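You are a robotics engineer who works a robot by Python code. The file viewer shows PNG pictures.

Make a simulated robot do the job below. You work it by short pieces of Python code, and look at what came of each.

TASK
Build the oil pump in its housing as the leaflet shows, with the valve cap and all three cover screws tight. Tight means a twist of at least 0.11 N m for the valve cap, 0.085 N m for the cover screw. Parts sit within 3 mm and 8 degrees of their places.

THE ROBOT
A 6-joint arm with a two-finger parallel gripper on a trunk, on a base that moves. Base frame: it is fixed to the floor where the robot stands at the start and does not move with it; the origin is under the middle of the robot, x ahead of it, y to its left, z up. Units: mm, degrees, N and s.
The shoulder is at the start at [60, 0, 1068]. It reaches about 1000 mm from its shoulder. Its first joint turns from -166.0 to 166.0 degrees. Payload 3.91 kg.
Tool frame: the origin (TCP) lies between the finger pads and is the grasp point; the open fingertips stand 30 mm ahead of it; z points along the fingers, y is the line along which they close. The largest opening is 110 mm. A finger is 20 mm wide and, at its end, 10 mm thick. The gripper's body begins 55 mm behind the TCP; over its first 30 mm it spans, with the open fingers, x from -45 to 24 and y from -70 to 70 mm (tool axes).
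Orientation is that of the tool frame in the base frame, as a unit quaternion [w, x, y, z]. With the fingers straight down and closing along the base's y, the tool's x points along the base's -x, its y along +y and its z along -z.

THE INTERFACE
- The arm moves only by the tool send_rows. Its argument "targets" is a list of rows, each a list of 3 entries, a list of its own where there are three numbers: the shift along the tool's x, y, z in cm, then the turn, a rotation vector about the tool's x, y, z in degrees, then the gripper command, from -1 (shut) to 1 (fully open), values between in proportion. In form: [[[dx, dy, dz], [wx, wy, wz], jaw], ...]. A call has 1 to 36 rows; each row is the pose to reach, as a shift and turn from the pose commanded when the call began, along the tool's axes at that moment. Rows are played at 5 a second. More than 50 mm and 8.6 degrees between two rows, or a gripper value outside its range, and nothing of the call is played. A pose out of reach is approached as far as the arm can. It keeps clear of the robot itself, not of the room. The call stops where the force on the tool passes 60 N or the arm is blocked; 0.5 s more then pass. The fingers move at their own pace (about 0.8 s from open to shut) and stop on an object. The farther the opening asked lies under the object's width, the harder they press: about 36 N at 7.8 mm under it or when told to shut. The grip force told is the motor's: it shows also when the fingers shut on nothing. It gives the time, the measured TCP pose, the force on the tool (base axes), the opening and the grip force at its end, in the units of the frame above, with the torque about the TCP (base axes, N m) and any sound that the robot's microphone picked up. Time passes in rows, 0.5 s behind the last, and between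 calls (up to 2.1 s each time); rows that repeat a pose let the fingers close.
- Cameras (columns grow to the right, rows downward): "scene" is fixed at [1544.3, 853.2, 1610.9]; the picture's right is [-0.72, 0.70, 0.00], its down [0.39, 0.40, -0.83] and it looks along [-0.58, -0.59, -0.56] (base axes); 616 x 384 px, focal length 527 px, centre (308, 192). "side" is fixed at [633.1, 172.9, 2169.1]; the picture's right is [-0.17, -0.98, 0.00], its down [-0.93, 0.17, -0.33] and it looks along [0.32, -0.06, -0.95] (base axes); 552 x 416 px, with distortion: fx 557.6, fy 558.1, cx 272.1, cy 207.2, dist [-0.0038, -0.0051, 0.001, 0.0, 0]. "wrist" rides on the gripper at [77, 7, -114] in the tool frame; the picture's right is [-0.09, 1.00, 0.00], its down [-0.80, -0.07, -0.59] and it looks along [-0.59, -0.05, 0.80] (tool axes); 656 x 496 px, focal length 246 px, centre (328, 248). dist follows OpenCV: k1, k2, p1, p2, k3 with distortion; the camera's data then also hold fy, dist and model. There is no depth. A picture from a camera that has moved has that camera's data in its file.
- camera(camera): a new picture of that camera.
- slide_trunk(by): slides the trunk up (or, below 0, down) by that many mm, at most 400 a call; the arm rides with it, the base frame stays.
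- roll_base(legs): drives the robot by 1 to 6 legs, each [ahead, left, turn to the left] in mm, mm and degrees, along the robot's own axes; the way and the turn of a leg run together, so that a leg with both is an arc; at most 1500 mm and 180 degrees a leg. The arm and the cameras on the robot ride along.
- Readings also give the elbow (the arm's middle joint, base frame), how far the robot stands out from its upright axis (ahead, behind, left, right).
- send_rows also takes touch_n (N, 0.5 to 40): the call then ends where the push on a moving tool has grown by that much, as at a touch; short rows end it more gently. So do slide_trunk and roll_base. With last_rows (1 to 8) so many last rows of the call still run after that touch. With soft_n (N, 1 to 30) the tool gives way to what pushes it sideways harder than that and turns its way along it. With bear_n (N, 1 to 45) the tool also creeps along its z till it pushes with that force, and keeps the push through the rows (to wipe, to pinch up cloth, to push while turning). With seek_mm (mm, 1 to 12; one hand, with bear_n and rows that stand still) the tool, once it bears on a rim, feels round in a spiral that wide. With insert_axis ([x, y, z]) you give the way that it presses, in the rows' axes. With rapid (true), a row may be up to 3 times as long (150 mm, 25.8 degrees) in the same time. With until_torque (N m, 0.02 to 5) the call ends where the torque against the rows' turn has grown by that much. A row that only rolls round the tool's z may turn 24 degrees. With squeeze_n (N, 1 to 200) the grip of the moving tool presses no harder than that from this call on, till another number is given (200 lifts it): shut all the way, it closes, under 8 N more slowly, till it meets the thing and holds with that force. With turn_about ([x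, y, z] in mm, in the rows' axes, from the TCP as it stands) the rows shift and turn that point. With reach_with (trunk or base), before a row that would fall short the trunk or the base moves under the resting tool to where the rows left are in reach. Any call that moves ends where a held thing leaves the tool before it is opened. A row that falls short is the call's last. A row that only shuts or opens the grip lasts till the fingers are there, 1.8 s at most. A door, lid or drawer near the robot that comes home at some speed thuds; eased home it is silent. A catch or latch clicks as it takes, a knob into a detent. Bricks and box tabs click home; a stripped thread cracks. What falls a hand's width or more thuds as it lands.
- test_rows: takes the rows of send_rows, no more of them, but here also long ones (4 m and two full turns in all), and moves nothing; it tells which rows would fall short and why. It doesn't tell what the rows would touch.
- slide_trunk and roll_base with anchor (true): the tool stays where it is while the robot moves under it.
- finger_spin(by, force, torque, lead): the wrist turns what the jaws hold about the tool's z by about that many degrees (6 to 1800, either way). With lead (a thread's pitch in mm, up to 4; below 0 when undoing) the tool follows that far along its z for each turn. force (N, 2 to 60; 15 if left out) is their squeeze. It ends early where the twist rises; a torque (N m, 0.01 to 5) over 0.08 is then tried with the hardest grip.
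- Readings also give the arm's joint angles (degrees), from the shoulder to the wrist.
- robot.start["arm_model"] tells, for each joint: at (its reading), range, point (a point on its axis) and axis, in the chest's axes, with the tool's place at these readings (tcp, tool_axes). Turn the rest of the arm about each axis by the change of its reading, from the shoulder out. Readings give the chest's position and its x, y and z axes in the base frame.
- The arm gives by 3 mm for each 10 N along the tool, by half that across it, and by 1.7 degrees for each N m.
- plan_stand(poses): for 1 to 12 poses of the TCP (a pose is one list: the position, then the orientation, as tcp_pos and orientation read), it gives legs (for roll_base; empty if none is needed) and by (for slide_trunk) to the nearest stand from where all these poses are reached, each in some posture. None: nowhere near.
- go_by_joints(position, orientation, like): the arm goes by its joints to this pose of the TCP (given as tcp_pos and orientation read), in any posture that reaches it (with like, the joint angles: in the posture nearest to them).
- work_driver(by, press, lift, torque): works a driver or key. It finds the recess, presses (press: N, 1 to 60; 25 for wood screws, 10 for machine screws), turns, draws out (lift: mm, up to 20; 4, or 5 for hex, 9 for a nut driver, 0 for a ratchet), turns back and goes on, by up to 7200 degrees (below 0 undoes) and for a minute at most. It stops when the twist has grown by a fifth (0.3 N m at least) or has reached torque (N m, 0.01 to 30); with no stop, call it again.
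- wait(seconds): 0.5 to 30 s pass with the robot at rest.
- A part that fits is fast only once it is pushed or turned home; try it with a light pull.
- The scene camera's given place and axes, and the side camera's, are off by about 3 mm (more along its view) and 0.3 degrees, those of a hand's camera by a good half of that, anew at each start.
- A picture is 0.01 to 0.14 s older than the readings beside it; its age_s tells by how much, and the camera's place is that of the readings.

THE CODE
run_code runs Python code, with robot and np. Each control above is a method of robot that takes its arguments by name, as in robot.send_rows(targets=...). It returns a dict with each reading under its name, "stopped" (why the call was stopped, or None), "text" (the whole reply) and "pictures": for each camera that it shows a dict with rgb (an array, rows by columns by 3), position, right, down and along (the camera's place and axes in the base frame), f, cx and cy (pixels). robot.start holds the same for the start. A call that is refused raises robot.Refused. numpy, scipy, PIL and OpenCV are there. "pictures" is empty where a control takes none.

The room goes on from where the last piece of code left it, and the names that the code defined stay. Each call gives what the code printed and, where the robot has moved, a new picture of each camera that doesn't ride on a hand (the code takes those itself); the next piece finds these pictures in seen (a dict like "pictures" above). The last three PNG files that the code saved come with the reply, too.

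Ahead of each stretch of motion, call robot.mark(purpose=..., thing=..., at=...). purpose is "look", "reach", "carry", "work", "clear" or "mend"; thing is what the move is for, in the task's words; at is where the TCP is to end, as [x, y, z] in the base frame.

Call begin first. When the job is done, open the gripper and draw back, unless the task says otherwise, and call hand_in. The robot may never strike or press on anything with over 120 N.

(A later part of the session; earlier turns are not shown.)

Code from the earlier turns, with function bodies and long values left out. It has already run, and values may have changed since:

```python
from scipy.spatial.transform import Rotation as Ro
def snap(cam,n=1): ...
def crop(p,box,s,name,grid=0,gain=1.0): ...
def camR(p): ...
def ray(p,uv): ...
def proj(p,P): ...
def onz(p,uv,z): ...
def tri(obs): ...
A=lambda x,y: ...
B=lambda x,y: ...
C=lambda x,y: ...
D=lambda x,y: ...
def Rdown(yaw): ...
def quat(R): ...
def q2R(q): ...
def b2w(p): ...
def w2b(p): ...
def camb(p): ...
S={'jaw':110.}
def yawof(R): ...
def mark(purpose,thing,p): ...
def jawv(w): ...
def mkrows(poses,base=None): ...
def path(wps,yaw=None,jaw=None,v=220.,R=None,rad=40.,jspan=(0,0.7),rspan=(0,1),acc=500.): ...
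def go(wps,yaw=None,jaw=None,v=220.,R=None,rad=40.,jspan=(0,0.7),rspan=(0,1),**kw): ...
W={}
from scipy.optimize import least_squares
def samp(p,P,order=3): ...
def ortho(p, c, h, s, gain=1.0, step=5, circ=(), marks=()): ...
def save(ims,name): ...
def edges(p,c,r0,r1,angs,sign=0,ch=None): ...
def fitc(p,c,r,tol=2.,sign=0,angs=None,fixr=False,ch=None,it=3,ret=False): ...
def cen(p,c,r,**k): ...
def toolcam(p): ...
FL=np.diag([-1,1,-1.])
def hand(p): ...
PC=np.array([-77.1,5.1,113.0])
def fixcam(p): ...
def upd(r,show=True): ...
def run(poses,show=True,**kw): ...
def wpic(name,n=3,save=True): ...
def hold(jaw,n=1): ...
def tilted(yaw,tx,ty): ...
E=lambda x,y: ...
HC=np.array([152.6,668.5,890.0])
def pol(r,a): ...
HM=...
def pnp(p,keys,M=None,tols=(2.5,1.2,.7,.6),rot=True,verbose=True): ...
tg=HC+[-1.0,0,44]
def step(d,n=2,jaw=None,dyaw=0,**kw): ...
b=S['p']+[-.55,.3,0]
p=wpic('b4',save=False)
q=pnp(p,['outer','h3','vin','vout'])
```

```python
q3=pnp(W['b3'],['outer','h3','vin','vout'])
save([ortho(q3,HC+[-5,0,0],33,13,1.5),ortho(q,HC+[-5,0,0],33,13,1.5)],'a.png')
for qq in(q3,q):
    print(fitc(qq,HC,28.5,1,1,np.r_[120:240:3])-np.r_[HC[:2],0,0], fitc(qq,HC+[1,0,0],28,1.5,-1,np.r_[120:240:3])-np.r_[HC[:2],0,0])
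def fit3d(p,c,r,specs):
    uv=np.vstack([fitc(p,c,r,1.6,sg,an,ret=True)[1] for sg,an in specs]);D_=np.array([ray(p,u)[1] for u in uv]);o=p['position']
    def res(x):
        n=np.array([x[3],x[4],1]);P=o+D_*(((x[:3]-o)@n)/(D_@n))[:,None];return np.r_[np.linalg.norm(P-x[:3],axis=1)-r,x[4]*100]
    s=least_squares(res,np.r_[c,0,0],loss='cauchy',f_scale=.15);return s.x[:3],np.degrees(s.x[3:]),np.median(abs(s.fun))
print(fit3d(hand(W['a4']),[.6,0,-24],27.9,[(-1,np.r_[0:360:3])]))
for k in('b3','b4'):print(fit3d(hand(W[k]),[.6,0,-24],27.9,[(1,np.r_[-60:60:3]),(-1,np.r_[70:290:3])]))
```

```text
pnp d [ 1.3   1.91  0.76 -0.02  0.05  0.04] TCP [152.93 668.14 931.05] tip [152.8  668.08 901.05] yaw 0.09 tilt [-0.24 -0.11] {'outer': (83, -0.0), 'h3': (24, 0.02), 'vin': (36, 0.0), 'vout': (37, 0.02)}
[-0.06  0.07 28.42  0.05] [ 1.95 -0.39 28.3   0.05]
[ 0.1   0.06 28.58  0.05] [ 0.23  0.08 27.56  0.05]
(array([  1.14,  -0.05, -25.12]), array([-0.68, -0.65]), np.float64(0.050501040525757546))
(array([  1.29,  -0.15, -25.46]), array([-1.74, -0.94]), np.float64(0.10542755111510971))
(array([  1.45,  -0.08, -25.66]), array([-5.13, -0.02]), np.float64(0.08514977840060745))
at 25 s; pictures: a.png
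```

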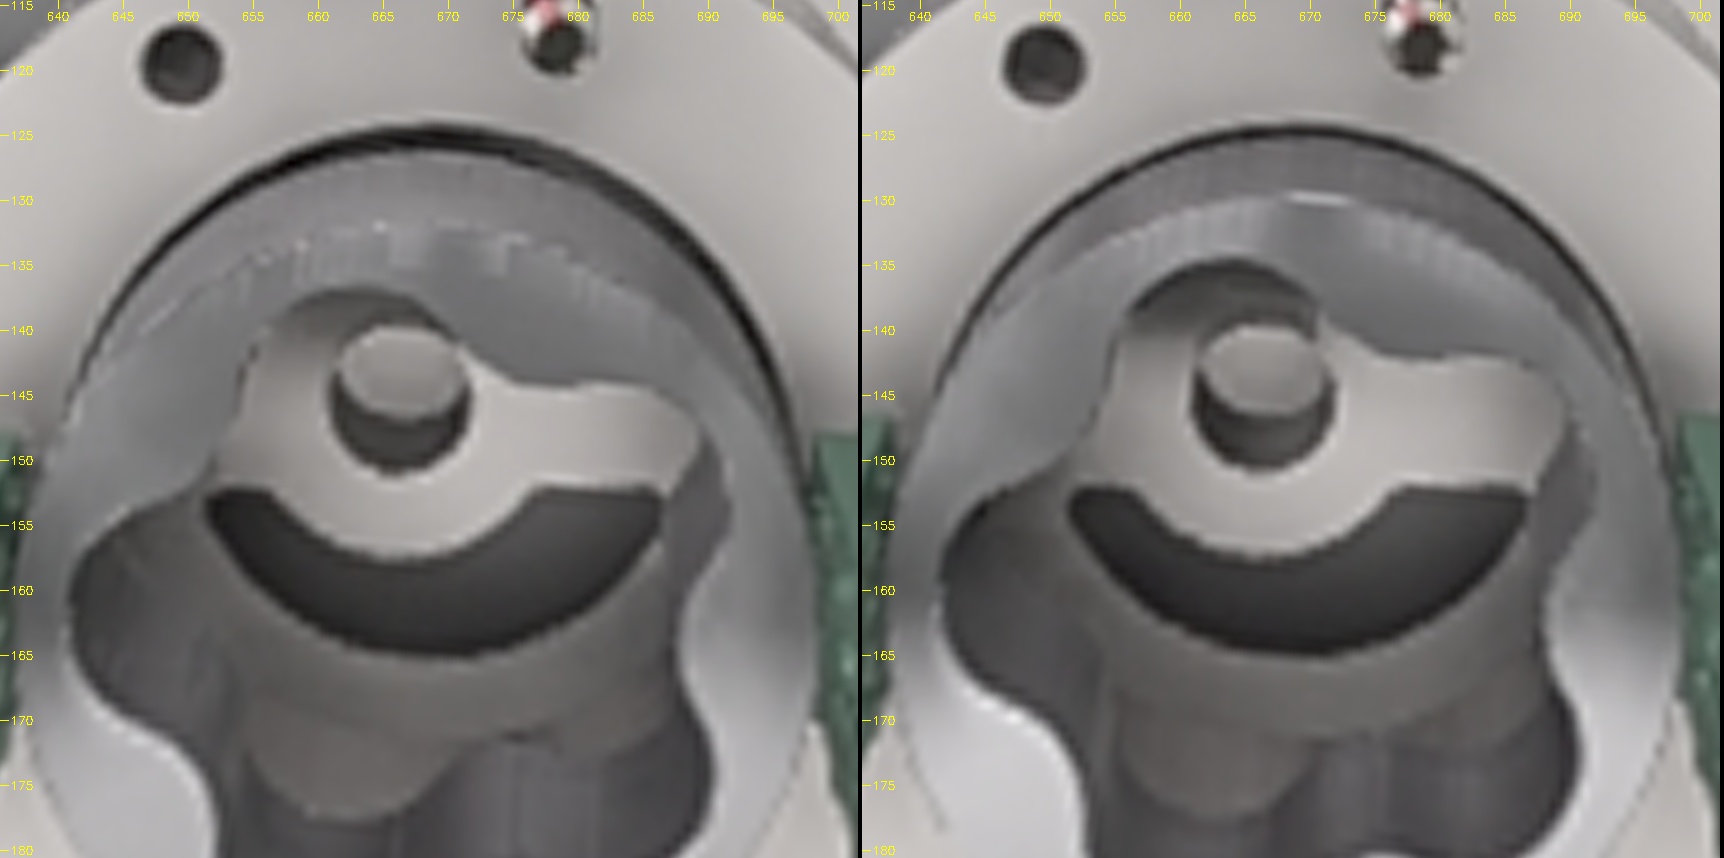

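```python
S['p']=q['T'].copy()
b=S['p']+[-1.7,0,0]
mark('carry','outer rotor',b+[0,0,-8])
run([(b+[0,0,-d],S['R'],0) for d in(-.2,.6,2,4,6,8)],touch_n=6)
p=wpic('b5',save=False);q=pnp(p,['outer','h3','vin','vout'])
crop(p,(200,120,440,280),6,'a.png',10)
print(fit3d(hand(p),[.6,0,-24],27.9,[(1,np.r_[-60:60:3]),(-1,np.r_[70:290:3])]))
```

```text
t 26.7 p [151.11 668.89 922.5 ] yaw -0.06 tilt [-0.16  0.04] F [-0.04 -0.98  2.2 ] T [ 0.06 -0.02 -0.01] w 55.4 gf 21.6 J [-38.6, 41.2, 0.0, 95.4, 0.2, 43.5, 38.4] stopped None
b5 camTCP [150.89 667.62 922.49] yaw 0.11 tilt [-0.16 -0.09] cmd [150.44 668.5  921.66]
pnp d [ 0.18  1.14  0.37 -0.01  0.03 -0.02] TCP [151.   668.73 922.82] tip [150.9  668.67 892.82] yaw 0.10 tilt [-0.2 -0.1] {'outer': (85, -0.0), 'h3': (24, 0.06), 'vin': (36, -0.0), 'vout': (34, 0.05)}
(array([  1.39,  -0.08, -25.52]), array([-4.74, -0.02]), np.float64(0.10199838993213461))
at 27 s; pictures: scene, side, a.png
```

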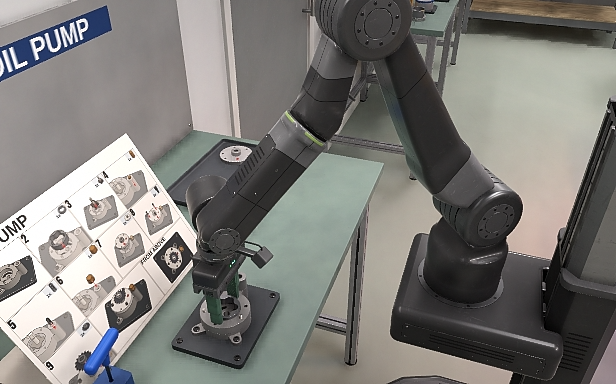

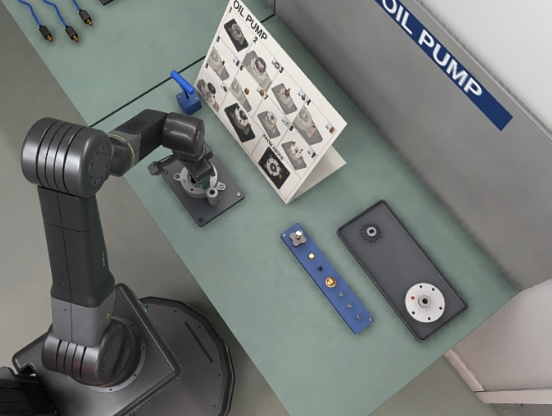

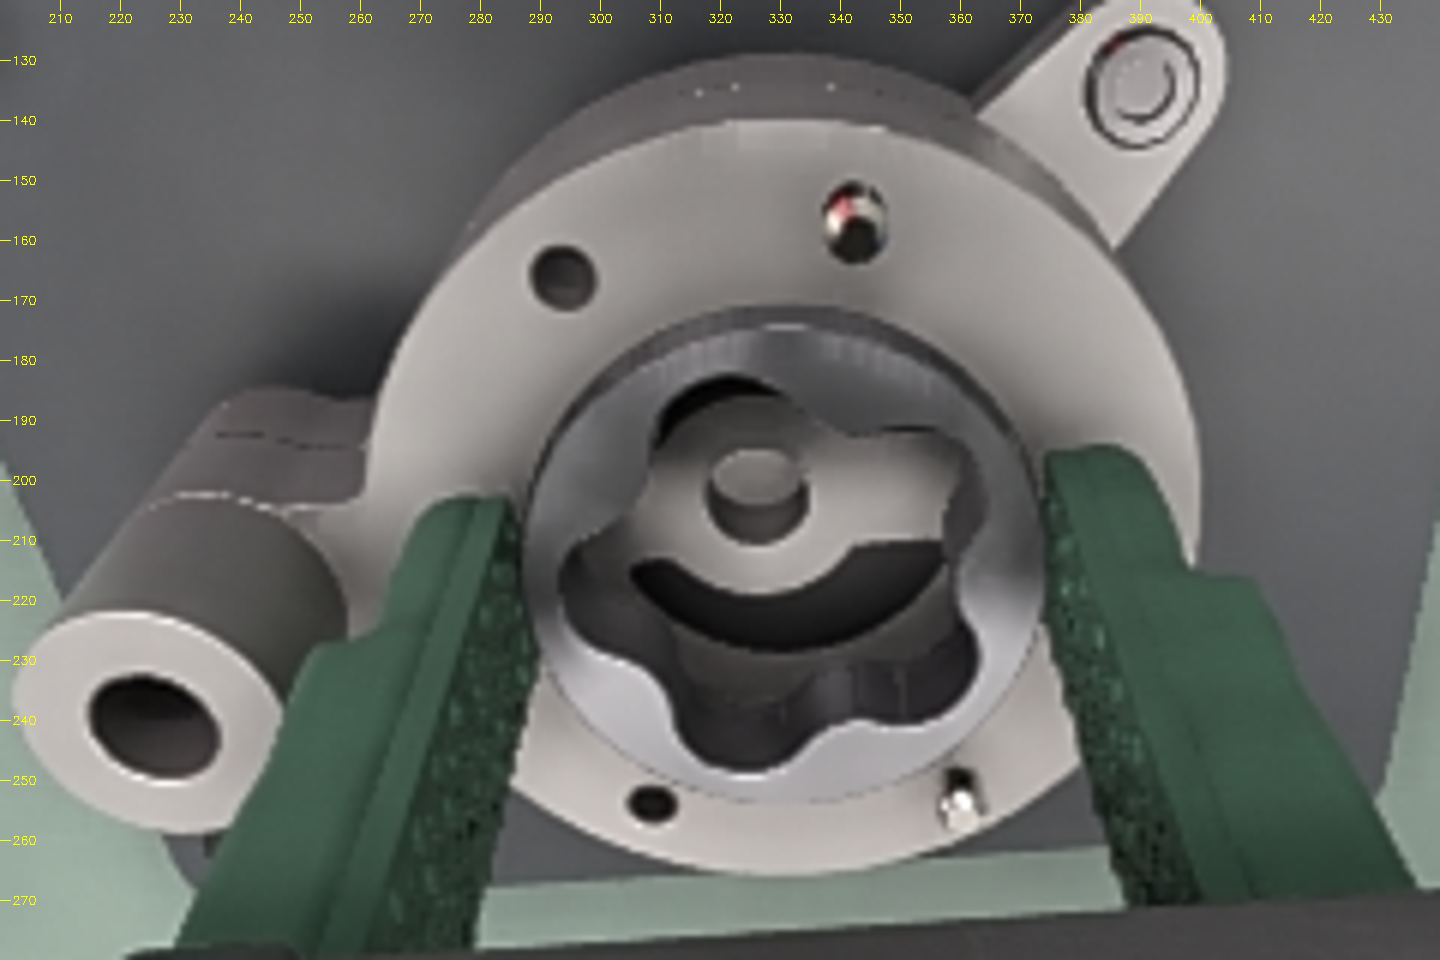

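```python
b=S['p']+[.3,0,-1.5]
mark('clear','outer rotor',b+[0,0,35])
run([(b,S['R'],0),(b,S['R'],62),(b,S['R'],62)]+[(b+[0,0,d],S['R'],62) for d in(5,18,30,35)])
p=wpic('b6',save=False);q=pnp(p,['outer','h1','h2','h3','vin','vout'])
save([ortho(q,HC,50,10,1.2)],'a.png')
print(fit3d(q,HC,27.9,[(-1,np.r_[0:360:3])]))
```

```text
t 28.8 p [151.07 667.68 955.5 ] yaw -0.06 tilt [-0.16  0.04] F [ 0.36 -0.62 -0.1 ] T [ 0.02 -0.01  0.04] w 62.2 gf 0.0 J [-38.6, 37.6, 0.0, 94.4, 0.1, 48.0, 38.4] stopped None
b6 camTCP [150.93 668.15 953.95] yaw 0.03 tilt [-0.12 -0.07] cmd [150.74 668.5  955.16]
pnp d [ 0.36  0.65  1.47 -0.08  0.05  0.08] TCP [151.19 668.76 955.36] tip [151.1  668.68 925.36] yaw 0.12 tilt [-0.17 -0.15] {'outer': (91, -0.0), 'h1': (24, -0.05), 'h2': (24, 0.01), 'h3': (24, -0.01), 'vin': (36, -0.04), 'vout': (31, 0.05)}
(array([153.25, 668.48, 888.01]), array([ 0.37, -0.02]), np.float64(0.05221299082294273))
at 29 s; pictures: scene, side, a.png
```

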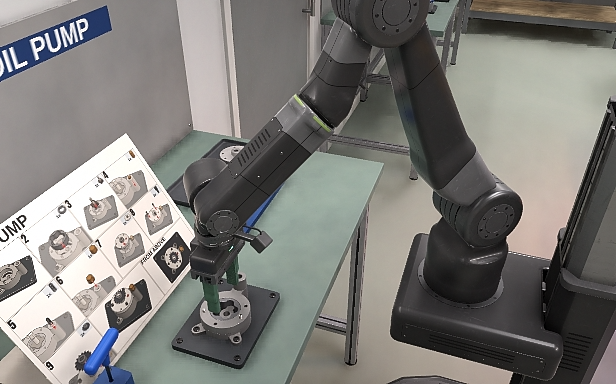

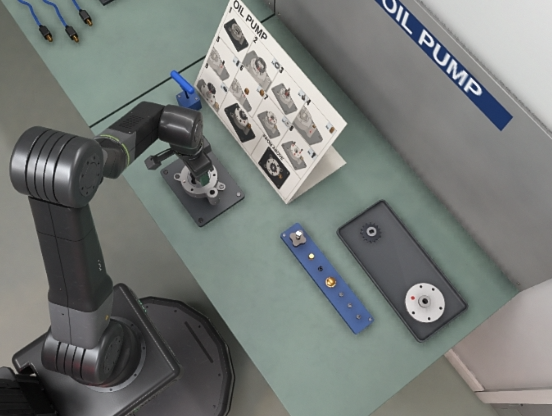

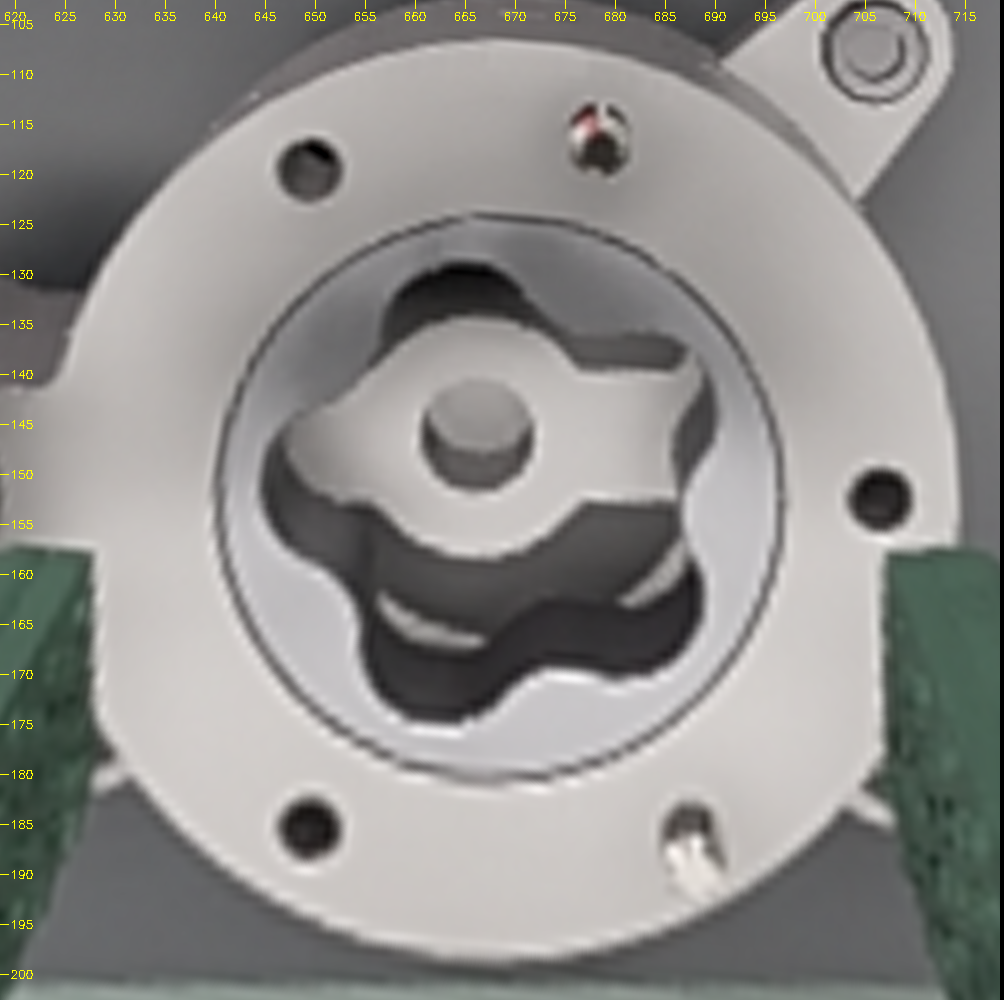

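```python
def lobes(p,c,N,r0,r1,sign=0,angs=None,guess=None,ch=None):
    angs=np.r_[0:360:2] if angs is None else angs;c=np.array(c,float)
    E_,g=edges(p,c,r0,r1,angs,sign,ch)
    def mod(x,a): return x[3]+x[4]*np.cos(N*(a-x[2]))+x[5]*np.cos(2*N*(a-x[2]))
    def res(x):
        d=E_-x[:2];return np.hypot(*d.T)-mod(x,np.arctan2(d[:,1],d[:,0]))
    best=min([least_squares(res,[c[0],c[1],ph,(r0+r1)/2,3,0],loss='cauchy',f_scale=.3,bounds=([-1e4,-1e4,-20,0,1.5,-1.5],[1e4,1e4,20,100,5,1.5])) for ph in np.linspace(0,2*np.pi/N,8)],key=lambda s:s.cost)
    x=best.x.copy();x[2]=np.degrees(x[2])%(360/N);return x,E_[abs(best.fun)<.4]
xo,Eo=lobes(q,HC+[0,0,-.3],5,16.5,24.5);print(xo,len(Eo))
print(lobes(W['a4'],[391.7,217.2,867.1],5,16.5,24.5,1)[0])
pa=W['a1']
xi,Ei=lobes(pa,[257,399.6,877],4,12,22);print(xi,len(Ei))
save([ortho(q,HC,30,10,1.2,marks=Eo),ortho(pa,[257,399.6,877],30,10,marks=Ei),ortho(pa,[257,399.6,915.6],15,20)],'a.png')
crop(W['b1'],(0,215,175,295),10,'b.png',10)
```

```text
[152.45 668.52  50.21  21.29   3.13  -0.32] 120
[391.7  217.19  51.03  21.28   3.12  -0.3 ]
[257.17 399.91  31.39  17.69   3.08  -0.14] 149
at 29 s; pictures: a.png, b.png
```

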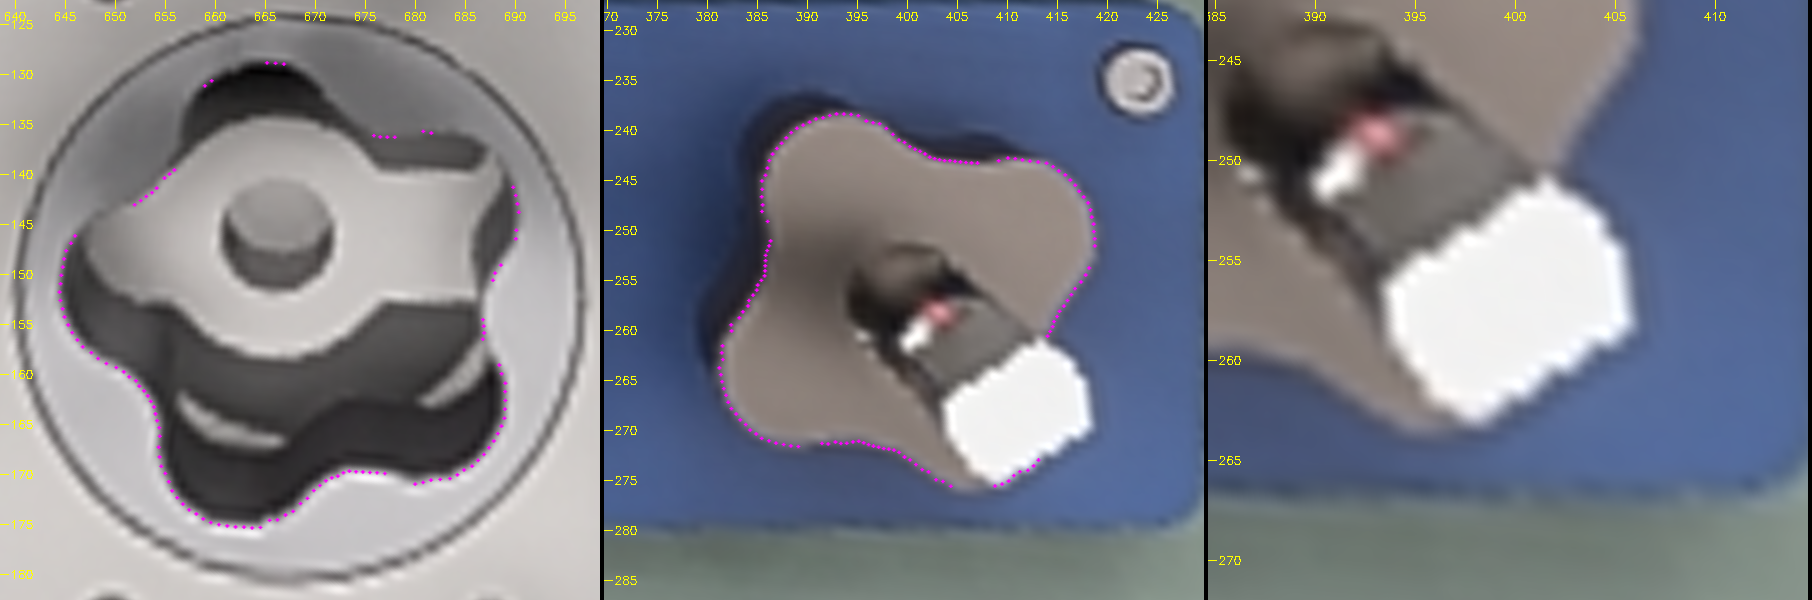

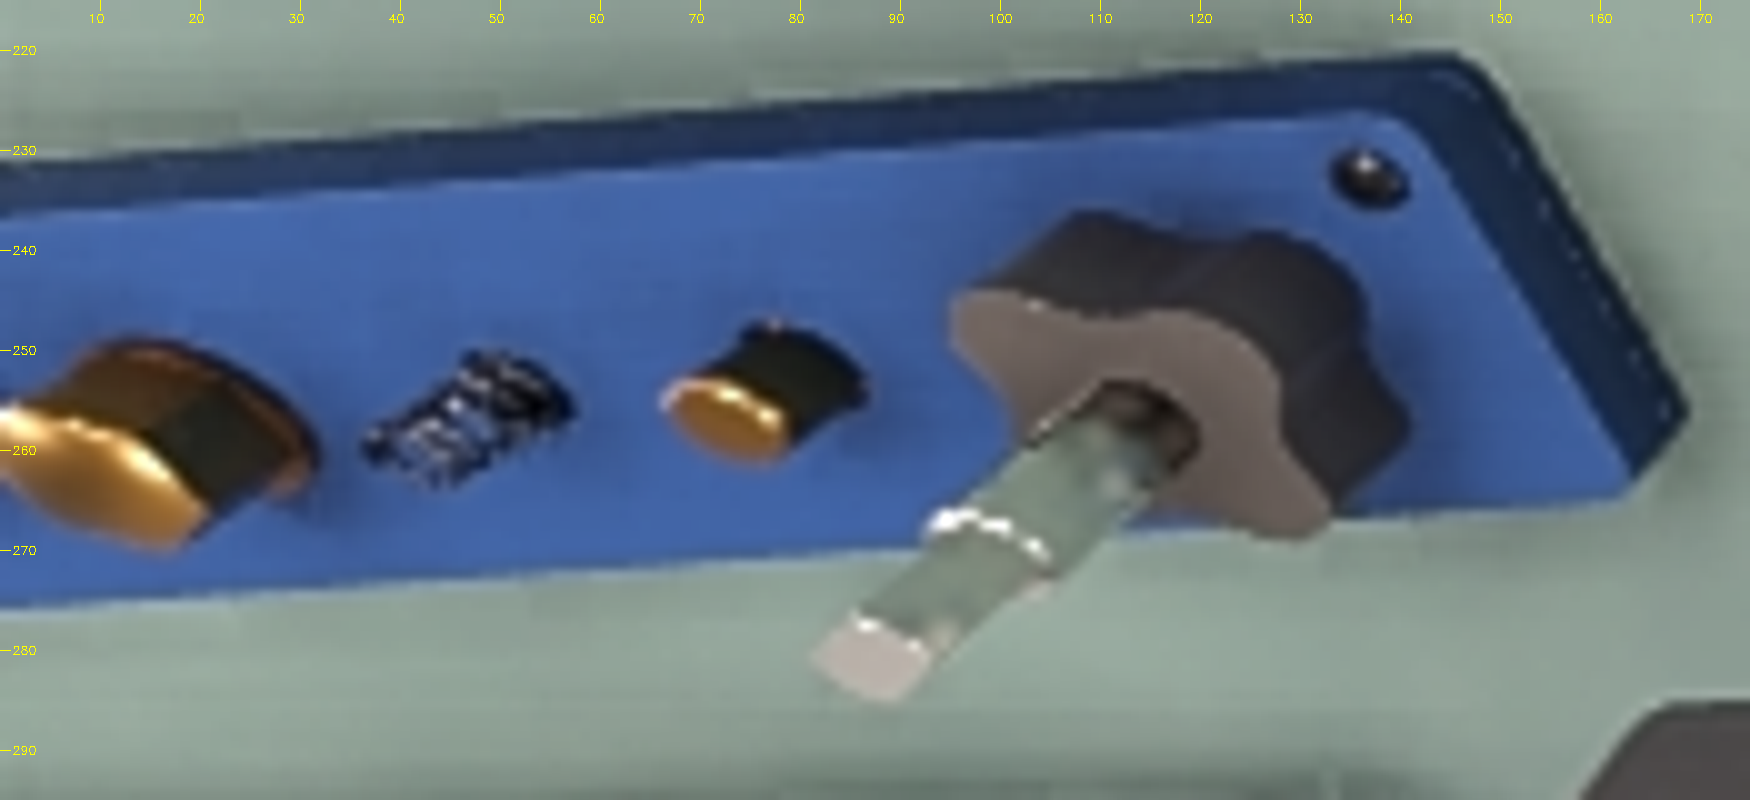

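```python
S['p']=q['T'].copy()
mark('reach','inner rotor with shaft',[257.1,399.8,932.6])
go([[156,660,975],[245,420,985],[257.1,399.8,953]],yaw=-58.6,jaw=24,rad=30,rspan=(0.08,.95))
p=wpic('c1')
for z in(875,877,879):print(z,lobes(p,[257,399.6,z],4,12,22,angs=np.r_[-20:262:2])[0])
save([ortho(p,[257,399.6,877],30,10),ortho(p,[257,399.6,915.6],15,20)],'a.png')
```

```text
t 32.1 p [258.7  400.65 951.3 ] yaw -58.56 tilt [-0.01  0.11] F [-0.09  0.49  0.8 ] T [ 0.01  0.   -0.01] w 24.2 gf 0.0 J [-3.6, 41.9, 0.0, 86.6, 0.2, 51.5, 61.9] stopped None
c1 camTCP [258.01 399.82 951.88] yaw -58.42 tilt [-0.03  0.08] cmd [257.1 399.8 953. ]
875 [257.11 398.27  30.93  17.87   3.15  -0.14]
877 [256.73 399.01  31.02  17.68   3.12  -0.14]
879 [256.39 399.73  31.05  17.5    3.08  -0.12]
at 32 s; pictures: scene, side, w.png, a.png
```

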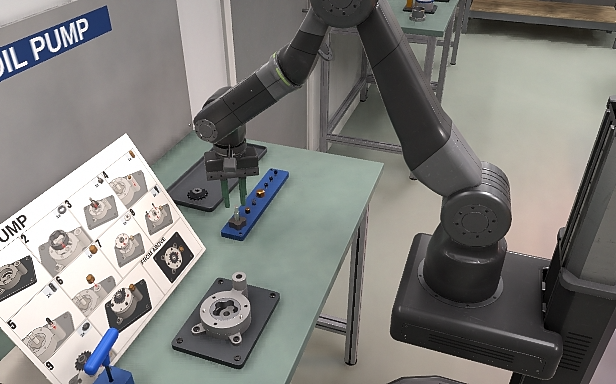

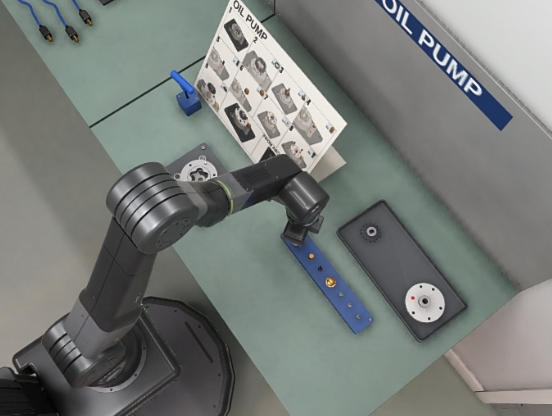

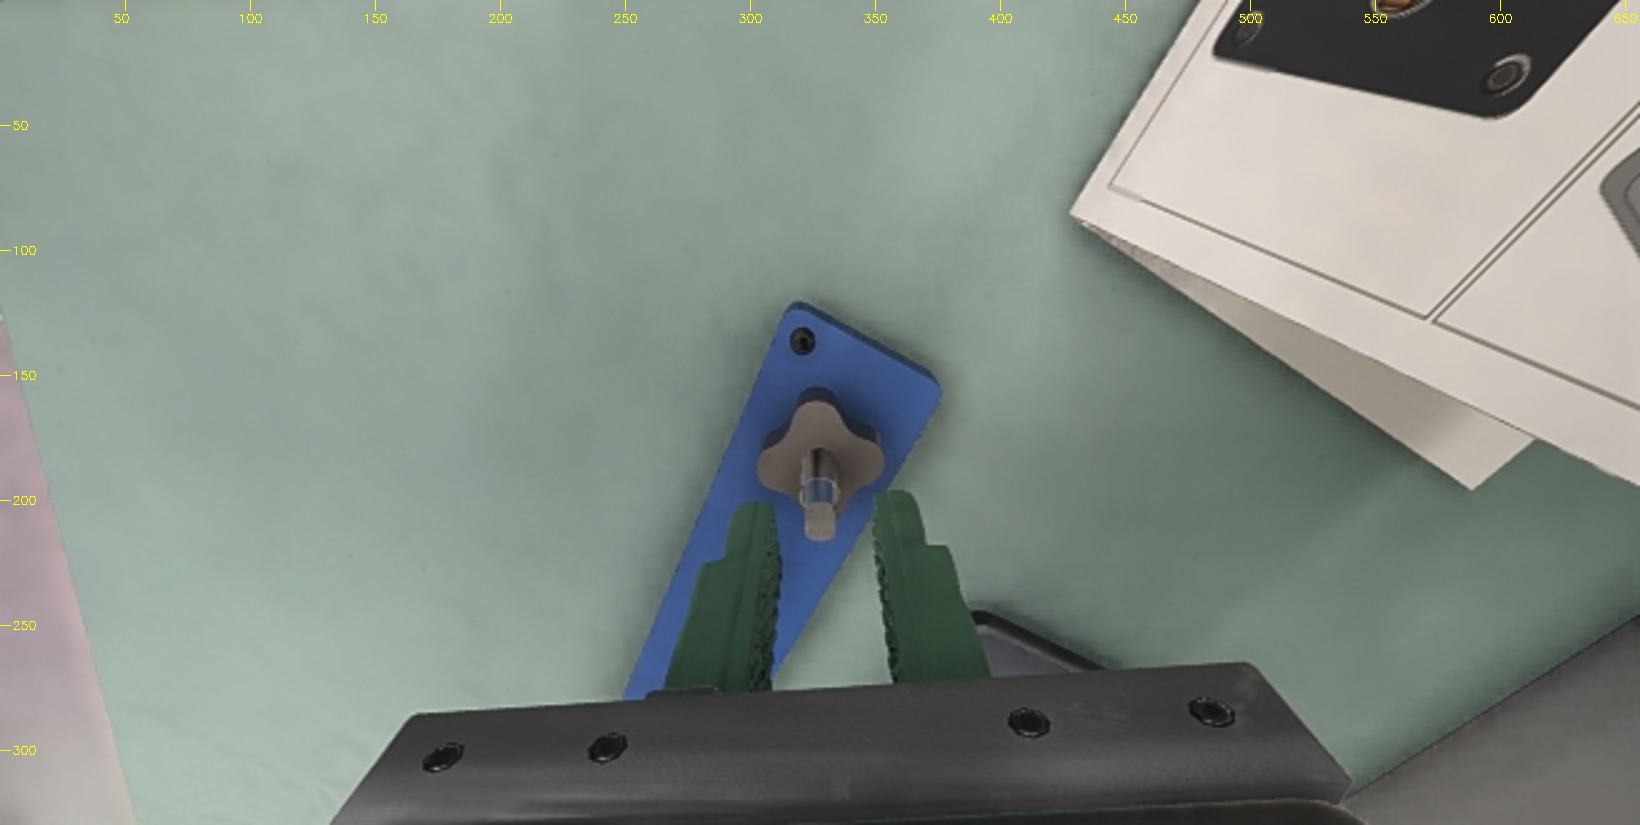

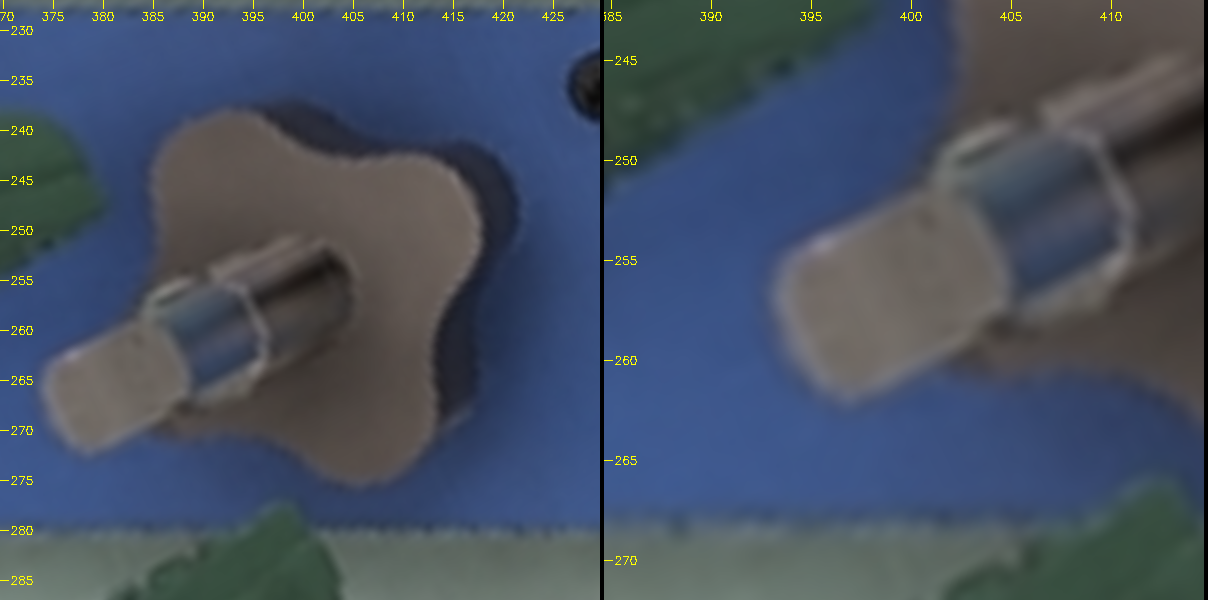

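```python
S['p']=p['T'].copy()
tg=np.array([256.7,398.9,932.2]);R_=Rdown(-59.0)
mark('reach','inner rotor with shaft',tg)
run(path([tg+[0,0,10],tg],R=R_,jaw=18,v=80)+[(tg,R_,0)],squeeze_n=30)
p=wpic('c2',save=False)
print(lobes(hand(p),[0,0,-55],4,12,22,angs=np.r_[90:270:2])[0])
crop(p,(260,135,400,265),8,'a.png',10,gain=1.3)
```

```text
t 33.7 p [256.91 399.53 930.8 ] yaw -59.07 tilt [-0.35  0.1 ] F [-0.09 -0.4  -0.4 ] T [ 0.01 -0.   -0.04] w 10.8 gf 28.0 J [-3.6, 44.0, 0.0, 87.2, 0.2, 49.0, 62.4] stopped None
c2 camTCP [256.05 399.61 931.38] yaw -58.94 tilt [-0.32  0.11] cmd [256.7 398.9 932.2]
[ 0.17  0.07 89.8  17.77  3.16 -0.09]
at 34 s; pictures: scene, side, a.png
```

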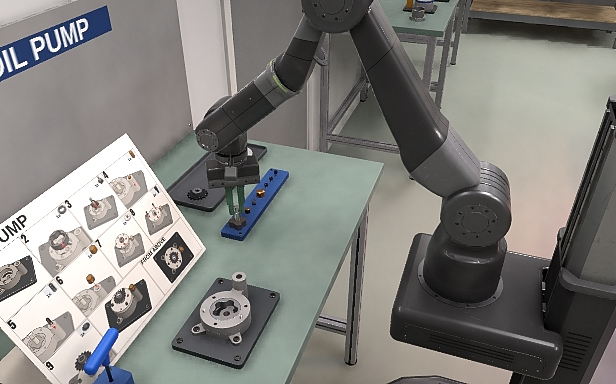

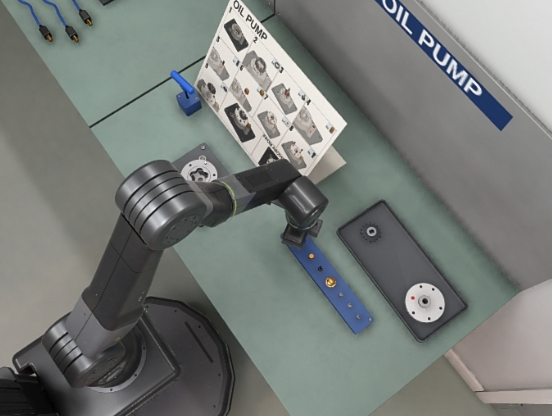

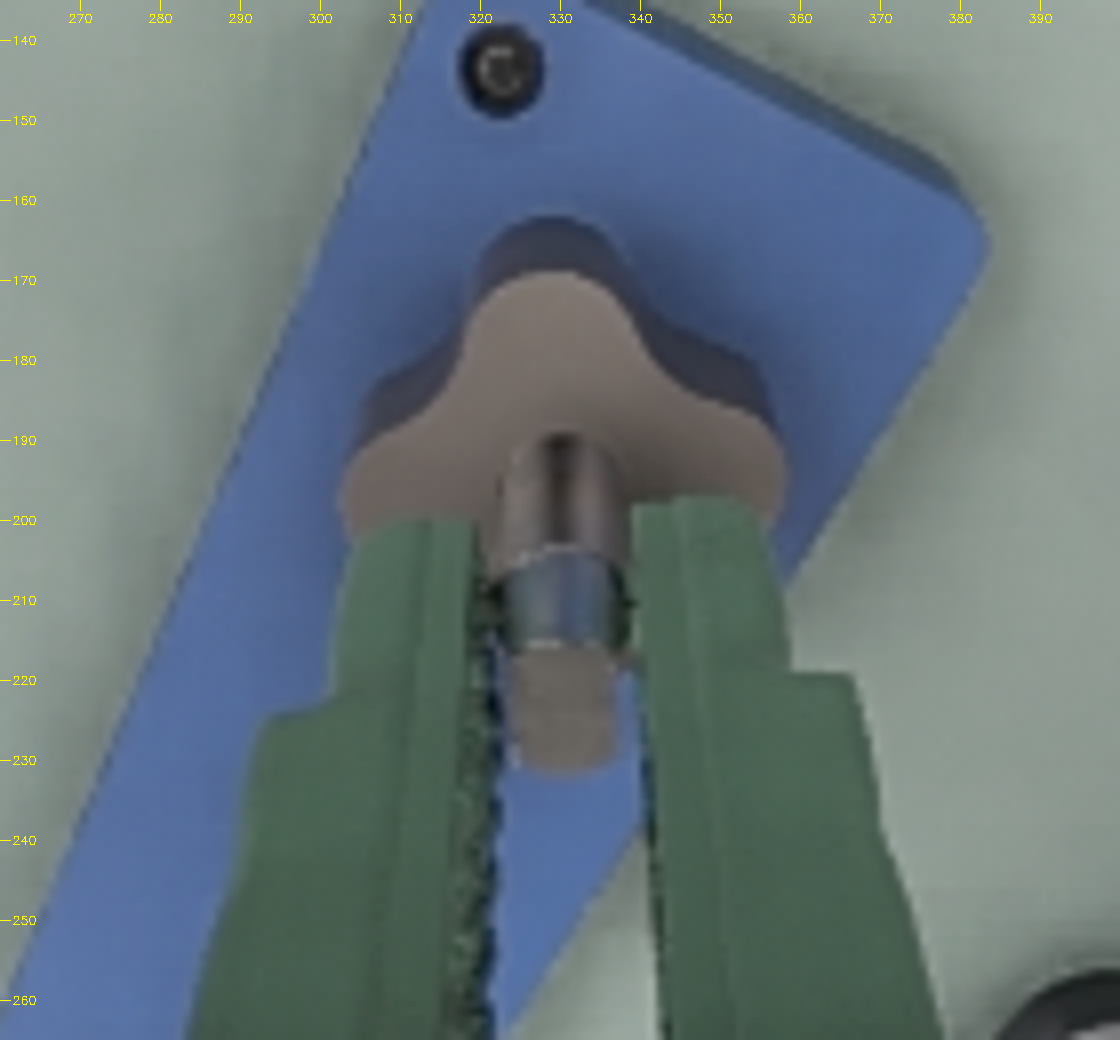

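```python
tg=S['p']+[0,0,3.6]
mark('mend','inner rotor with shaft',tg)
run(hold(16,2)+[(tg,S['R'],16),(tg,S['R'],16),(tg,S['R'],0)],squeeze_n=30)
p=wpic('c3',save=False)
for z in(-57,-58,-59):print(z,lobes(hand(p),[0,0,z],4,12,22,angs=np.r_[90:270:2])[0])
crop(p,(260,135,400,265),8,'a.png',10,gain=1.3)
```

```text
t 35.8 p [256.95 400.06 934.4 ] yaw -58.91 tilt [ 0.01 -0.23] F [0.89 0.45 2.3 ] T [0.09 0.05 0.02] w 7.4 gf 29.8 J [-3.7, 43.3, 0.0, 87.4, -0.2, 49.2, 62.7] stopped None
   > mean force: [0.2, 0.01, 0.94]
c3 camTCP [256.06 399.84 934.63] yaw -58.88 tilt [ 0.01 -0.19] cmd [256.7 398.9 935.8]
-57 [-0.91  0.08 89.86 17.41  3.12 -0.08]
-58 [-0.44  0.04 89.89 17.53  3.13 -0.08]
-59 [ 0.02  0.01 89.77 17.63  3.15 -0.09]
at 36 s; pictures: scene, side, a.png
```

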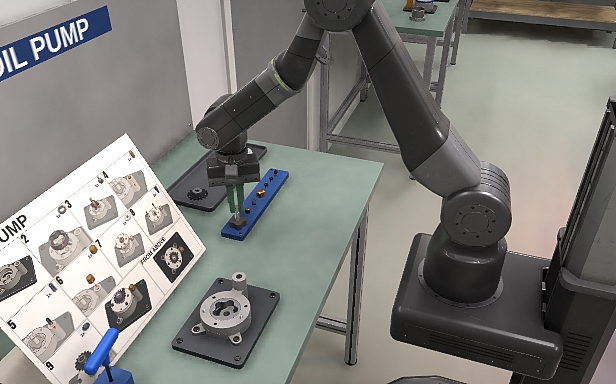

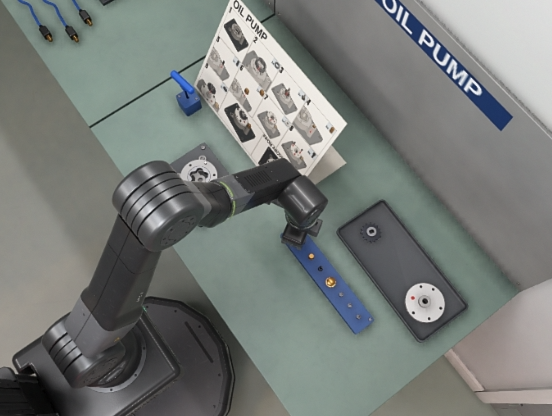

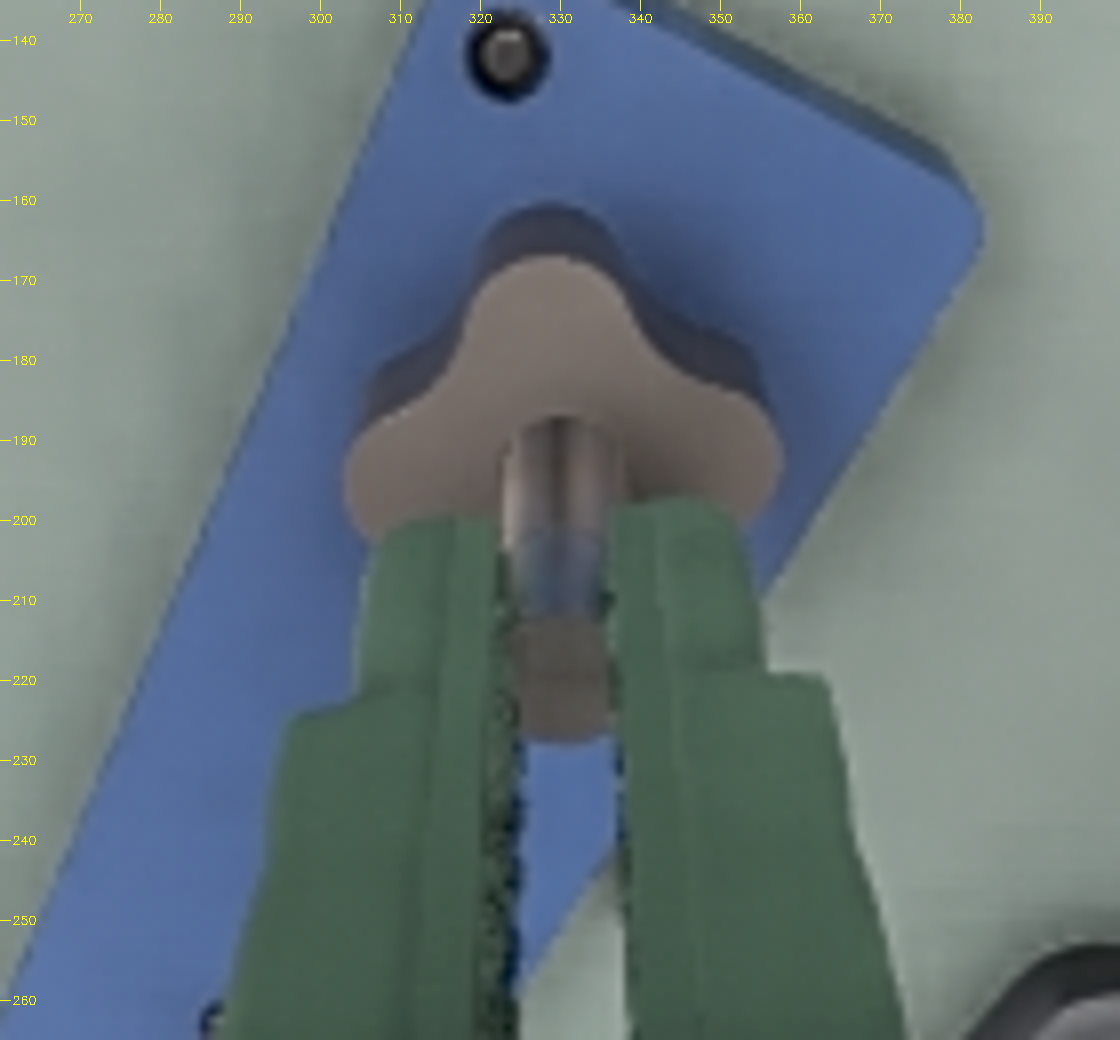

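```python
SH=HC+[0,-3,0]
mark('carry','inner rotor with shaft',SH+[0,0,59])
go([S['p']+[0,0,70],SH+[12,-25,125],SH+[0,0,112],SH+[0,0,90]],yaw=-4.6,rad=35,rspan=(0.12,.85))
p=wpic('d1',save=False);q=pnp(p,['outer','h2','h3','vin','vout'])
for z in(-58,-59,-60):print(z,lobes(hand(p),[0,0,z],4,12,22,angs=np.r_[90:270:2])[0])
crop(p,(220,100,420,250),7,'a.png',10,gain=1.2)
sc=camb(snap('scene',3));crop(sc,(180,240,270,340),10,'b.png',5,gain=1.2)
```

```text
t 39.1 p [151.88 665.72 980.9 ] yaw -4.38 tilt [-0.2  -0.11] F [-0.4  -0.14 -2.1 ] T [0.04 0.   0.02] w 7.3 gf 30.1 J [-38.2, 34.9, 0.0, 93.5, -0.1, 51.8, 42.7] stopped None
d1 camTCP [152.44 663.79 980.54] yaw -4.49 tilt [-0.23 -0.21] cmd [152.6 665.5 980. ]
pnp d [ 0.05  1.57  0.32 -0.03  0.03  0.06] TCP [152.44 665.38 980.82] tip [152.3  665.25 950.82] yaw -4.43 tilt [-0.27 -0.24] {'outer': (78, -0.02), 'h2': (23, -0.06), 'h3': (24, 0.01), 'vin': (36, -0.05), 'vout': (44, 0.05)}
-58 [ 1.99 -0.48 26.53 21.38  1.5   0.26]
-59 [ 1.6  -0.98 15.24 21.74  1.5  -0.36]
-60 [ 1.91 -1.1  15.25 21.8   1.54 -0.37]
at 39 s; pictures: scene, side, a.png, b.png
```

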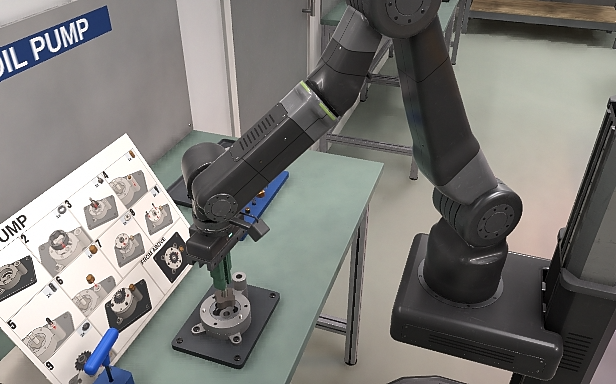

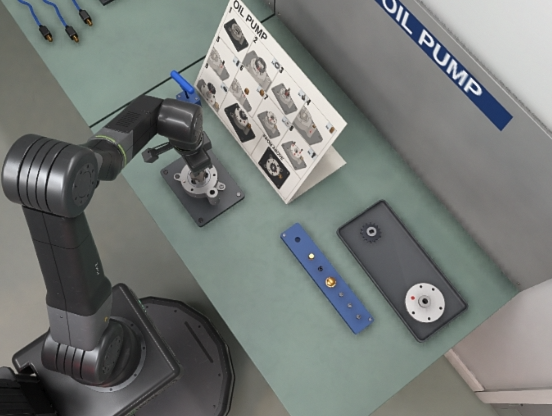

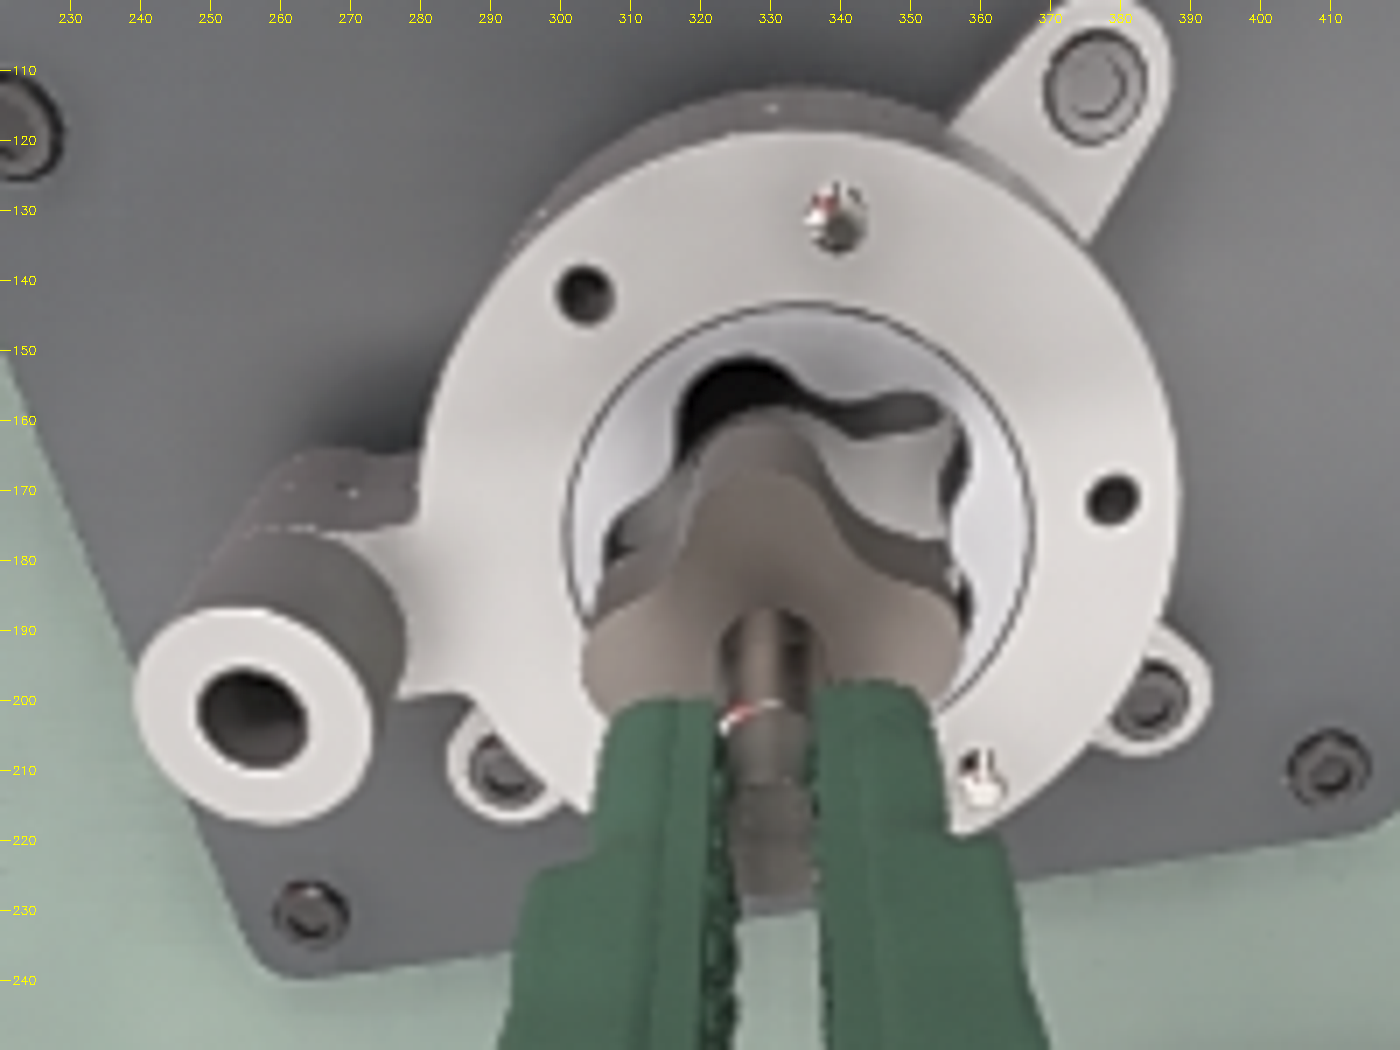

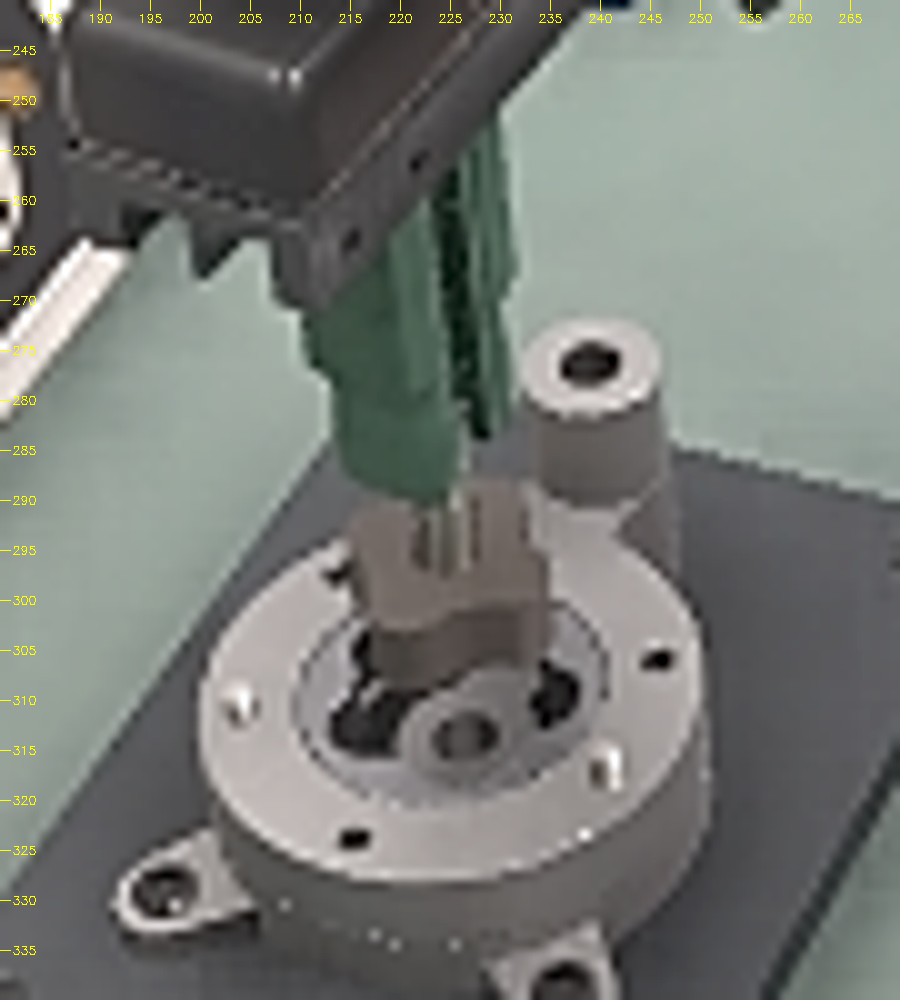

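```python
def at(q,d): return q['T']+q['H']@np.array(d,float)
S['p']=q['T'].copy()
e=SH-at(q,[0,0,-74]);e[2]+=1.7
go([S['p']+e],R=Rdown(-4.8),v=40)
p=wpic('d2',save=False);q=pnp(p,['outer','h2','h3','vin','vout']);print(at(q,[0,0,-74])-SH)
a=np.r_[0:360:5]
def lob(c,ph,r0=17.65): return [(c[0]+rr*np.cos(t),c[1]+rr*np.sin(t)) for t in np.radians(a) for rr in [r0+3.13*np.cos(4*(t-np.radians(ph)))-.1*np.cos(8*(t-np.radians(ph)))]]
save([ortho(hand(p),[0,0,-59],30,14,1.3,marks=lob([0,0],-.2)),ortho(q,SH+[0,0,1.7],30,14,1.3,marks=lob(SH,85.25))],'a.png')
```

```text
t 40.0 p [151.31 664.55 966.1 ] yaw -4.38 tilt [-0.24 -0.27] F [-0.89 -0.67 -1.9 ] T [ 0.01 -0.    0.01] w 7.3 gf 30.5 J [-38.2, 36.4, 0.0, 94.2, -0.1, 49.7, 42.8] stopped None
d2 camTCP [152.72 665.25 966.35] yaw -4.48 tilt [-0.25 -0.37] cmd [152.94 665.81 965.7 ]
pnp d [-0.37  0.02 -0.32  0.01  0.06  0.02] TCP [152.24 665.32 965.96] tip [152.08 665.13 935.96] yaw -4.45 tilt [-0.31 -0.36] {'outer': (76, -0.01), 'h2': (24, -0.03), 'h3': (24, 0.01), 'vin': (36, -0.01), 'vout': (43, 0.06)}
[-0.76 -0.64  1.96]
at 40 s; pictures: scene, side, a.png
```

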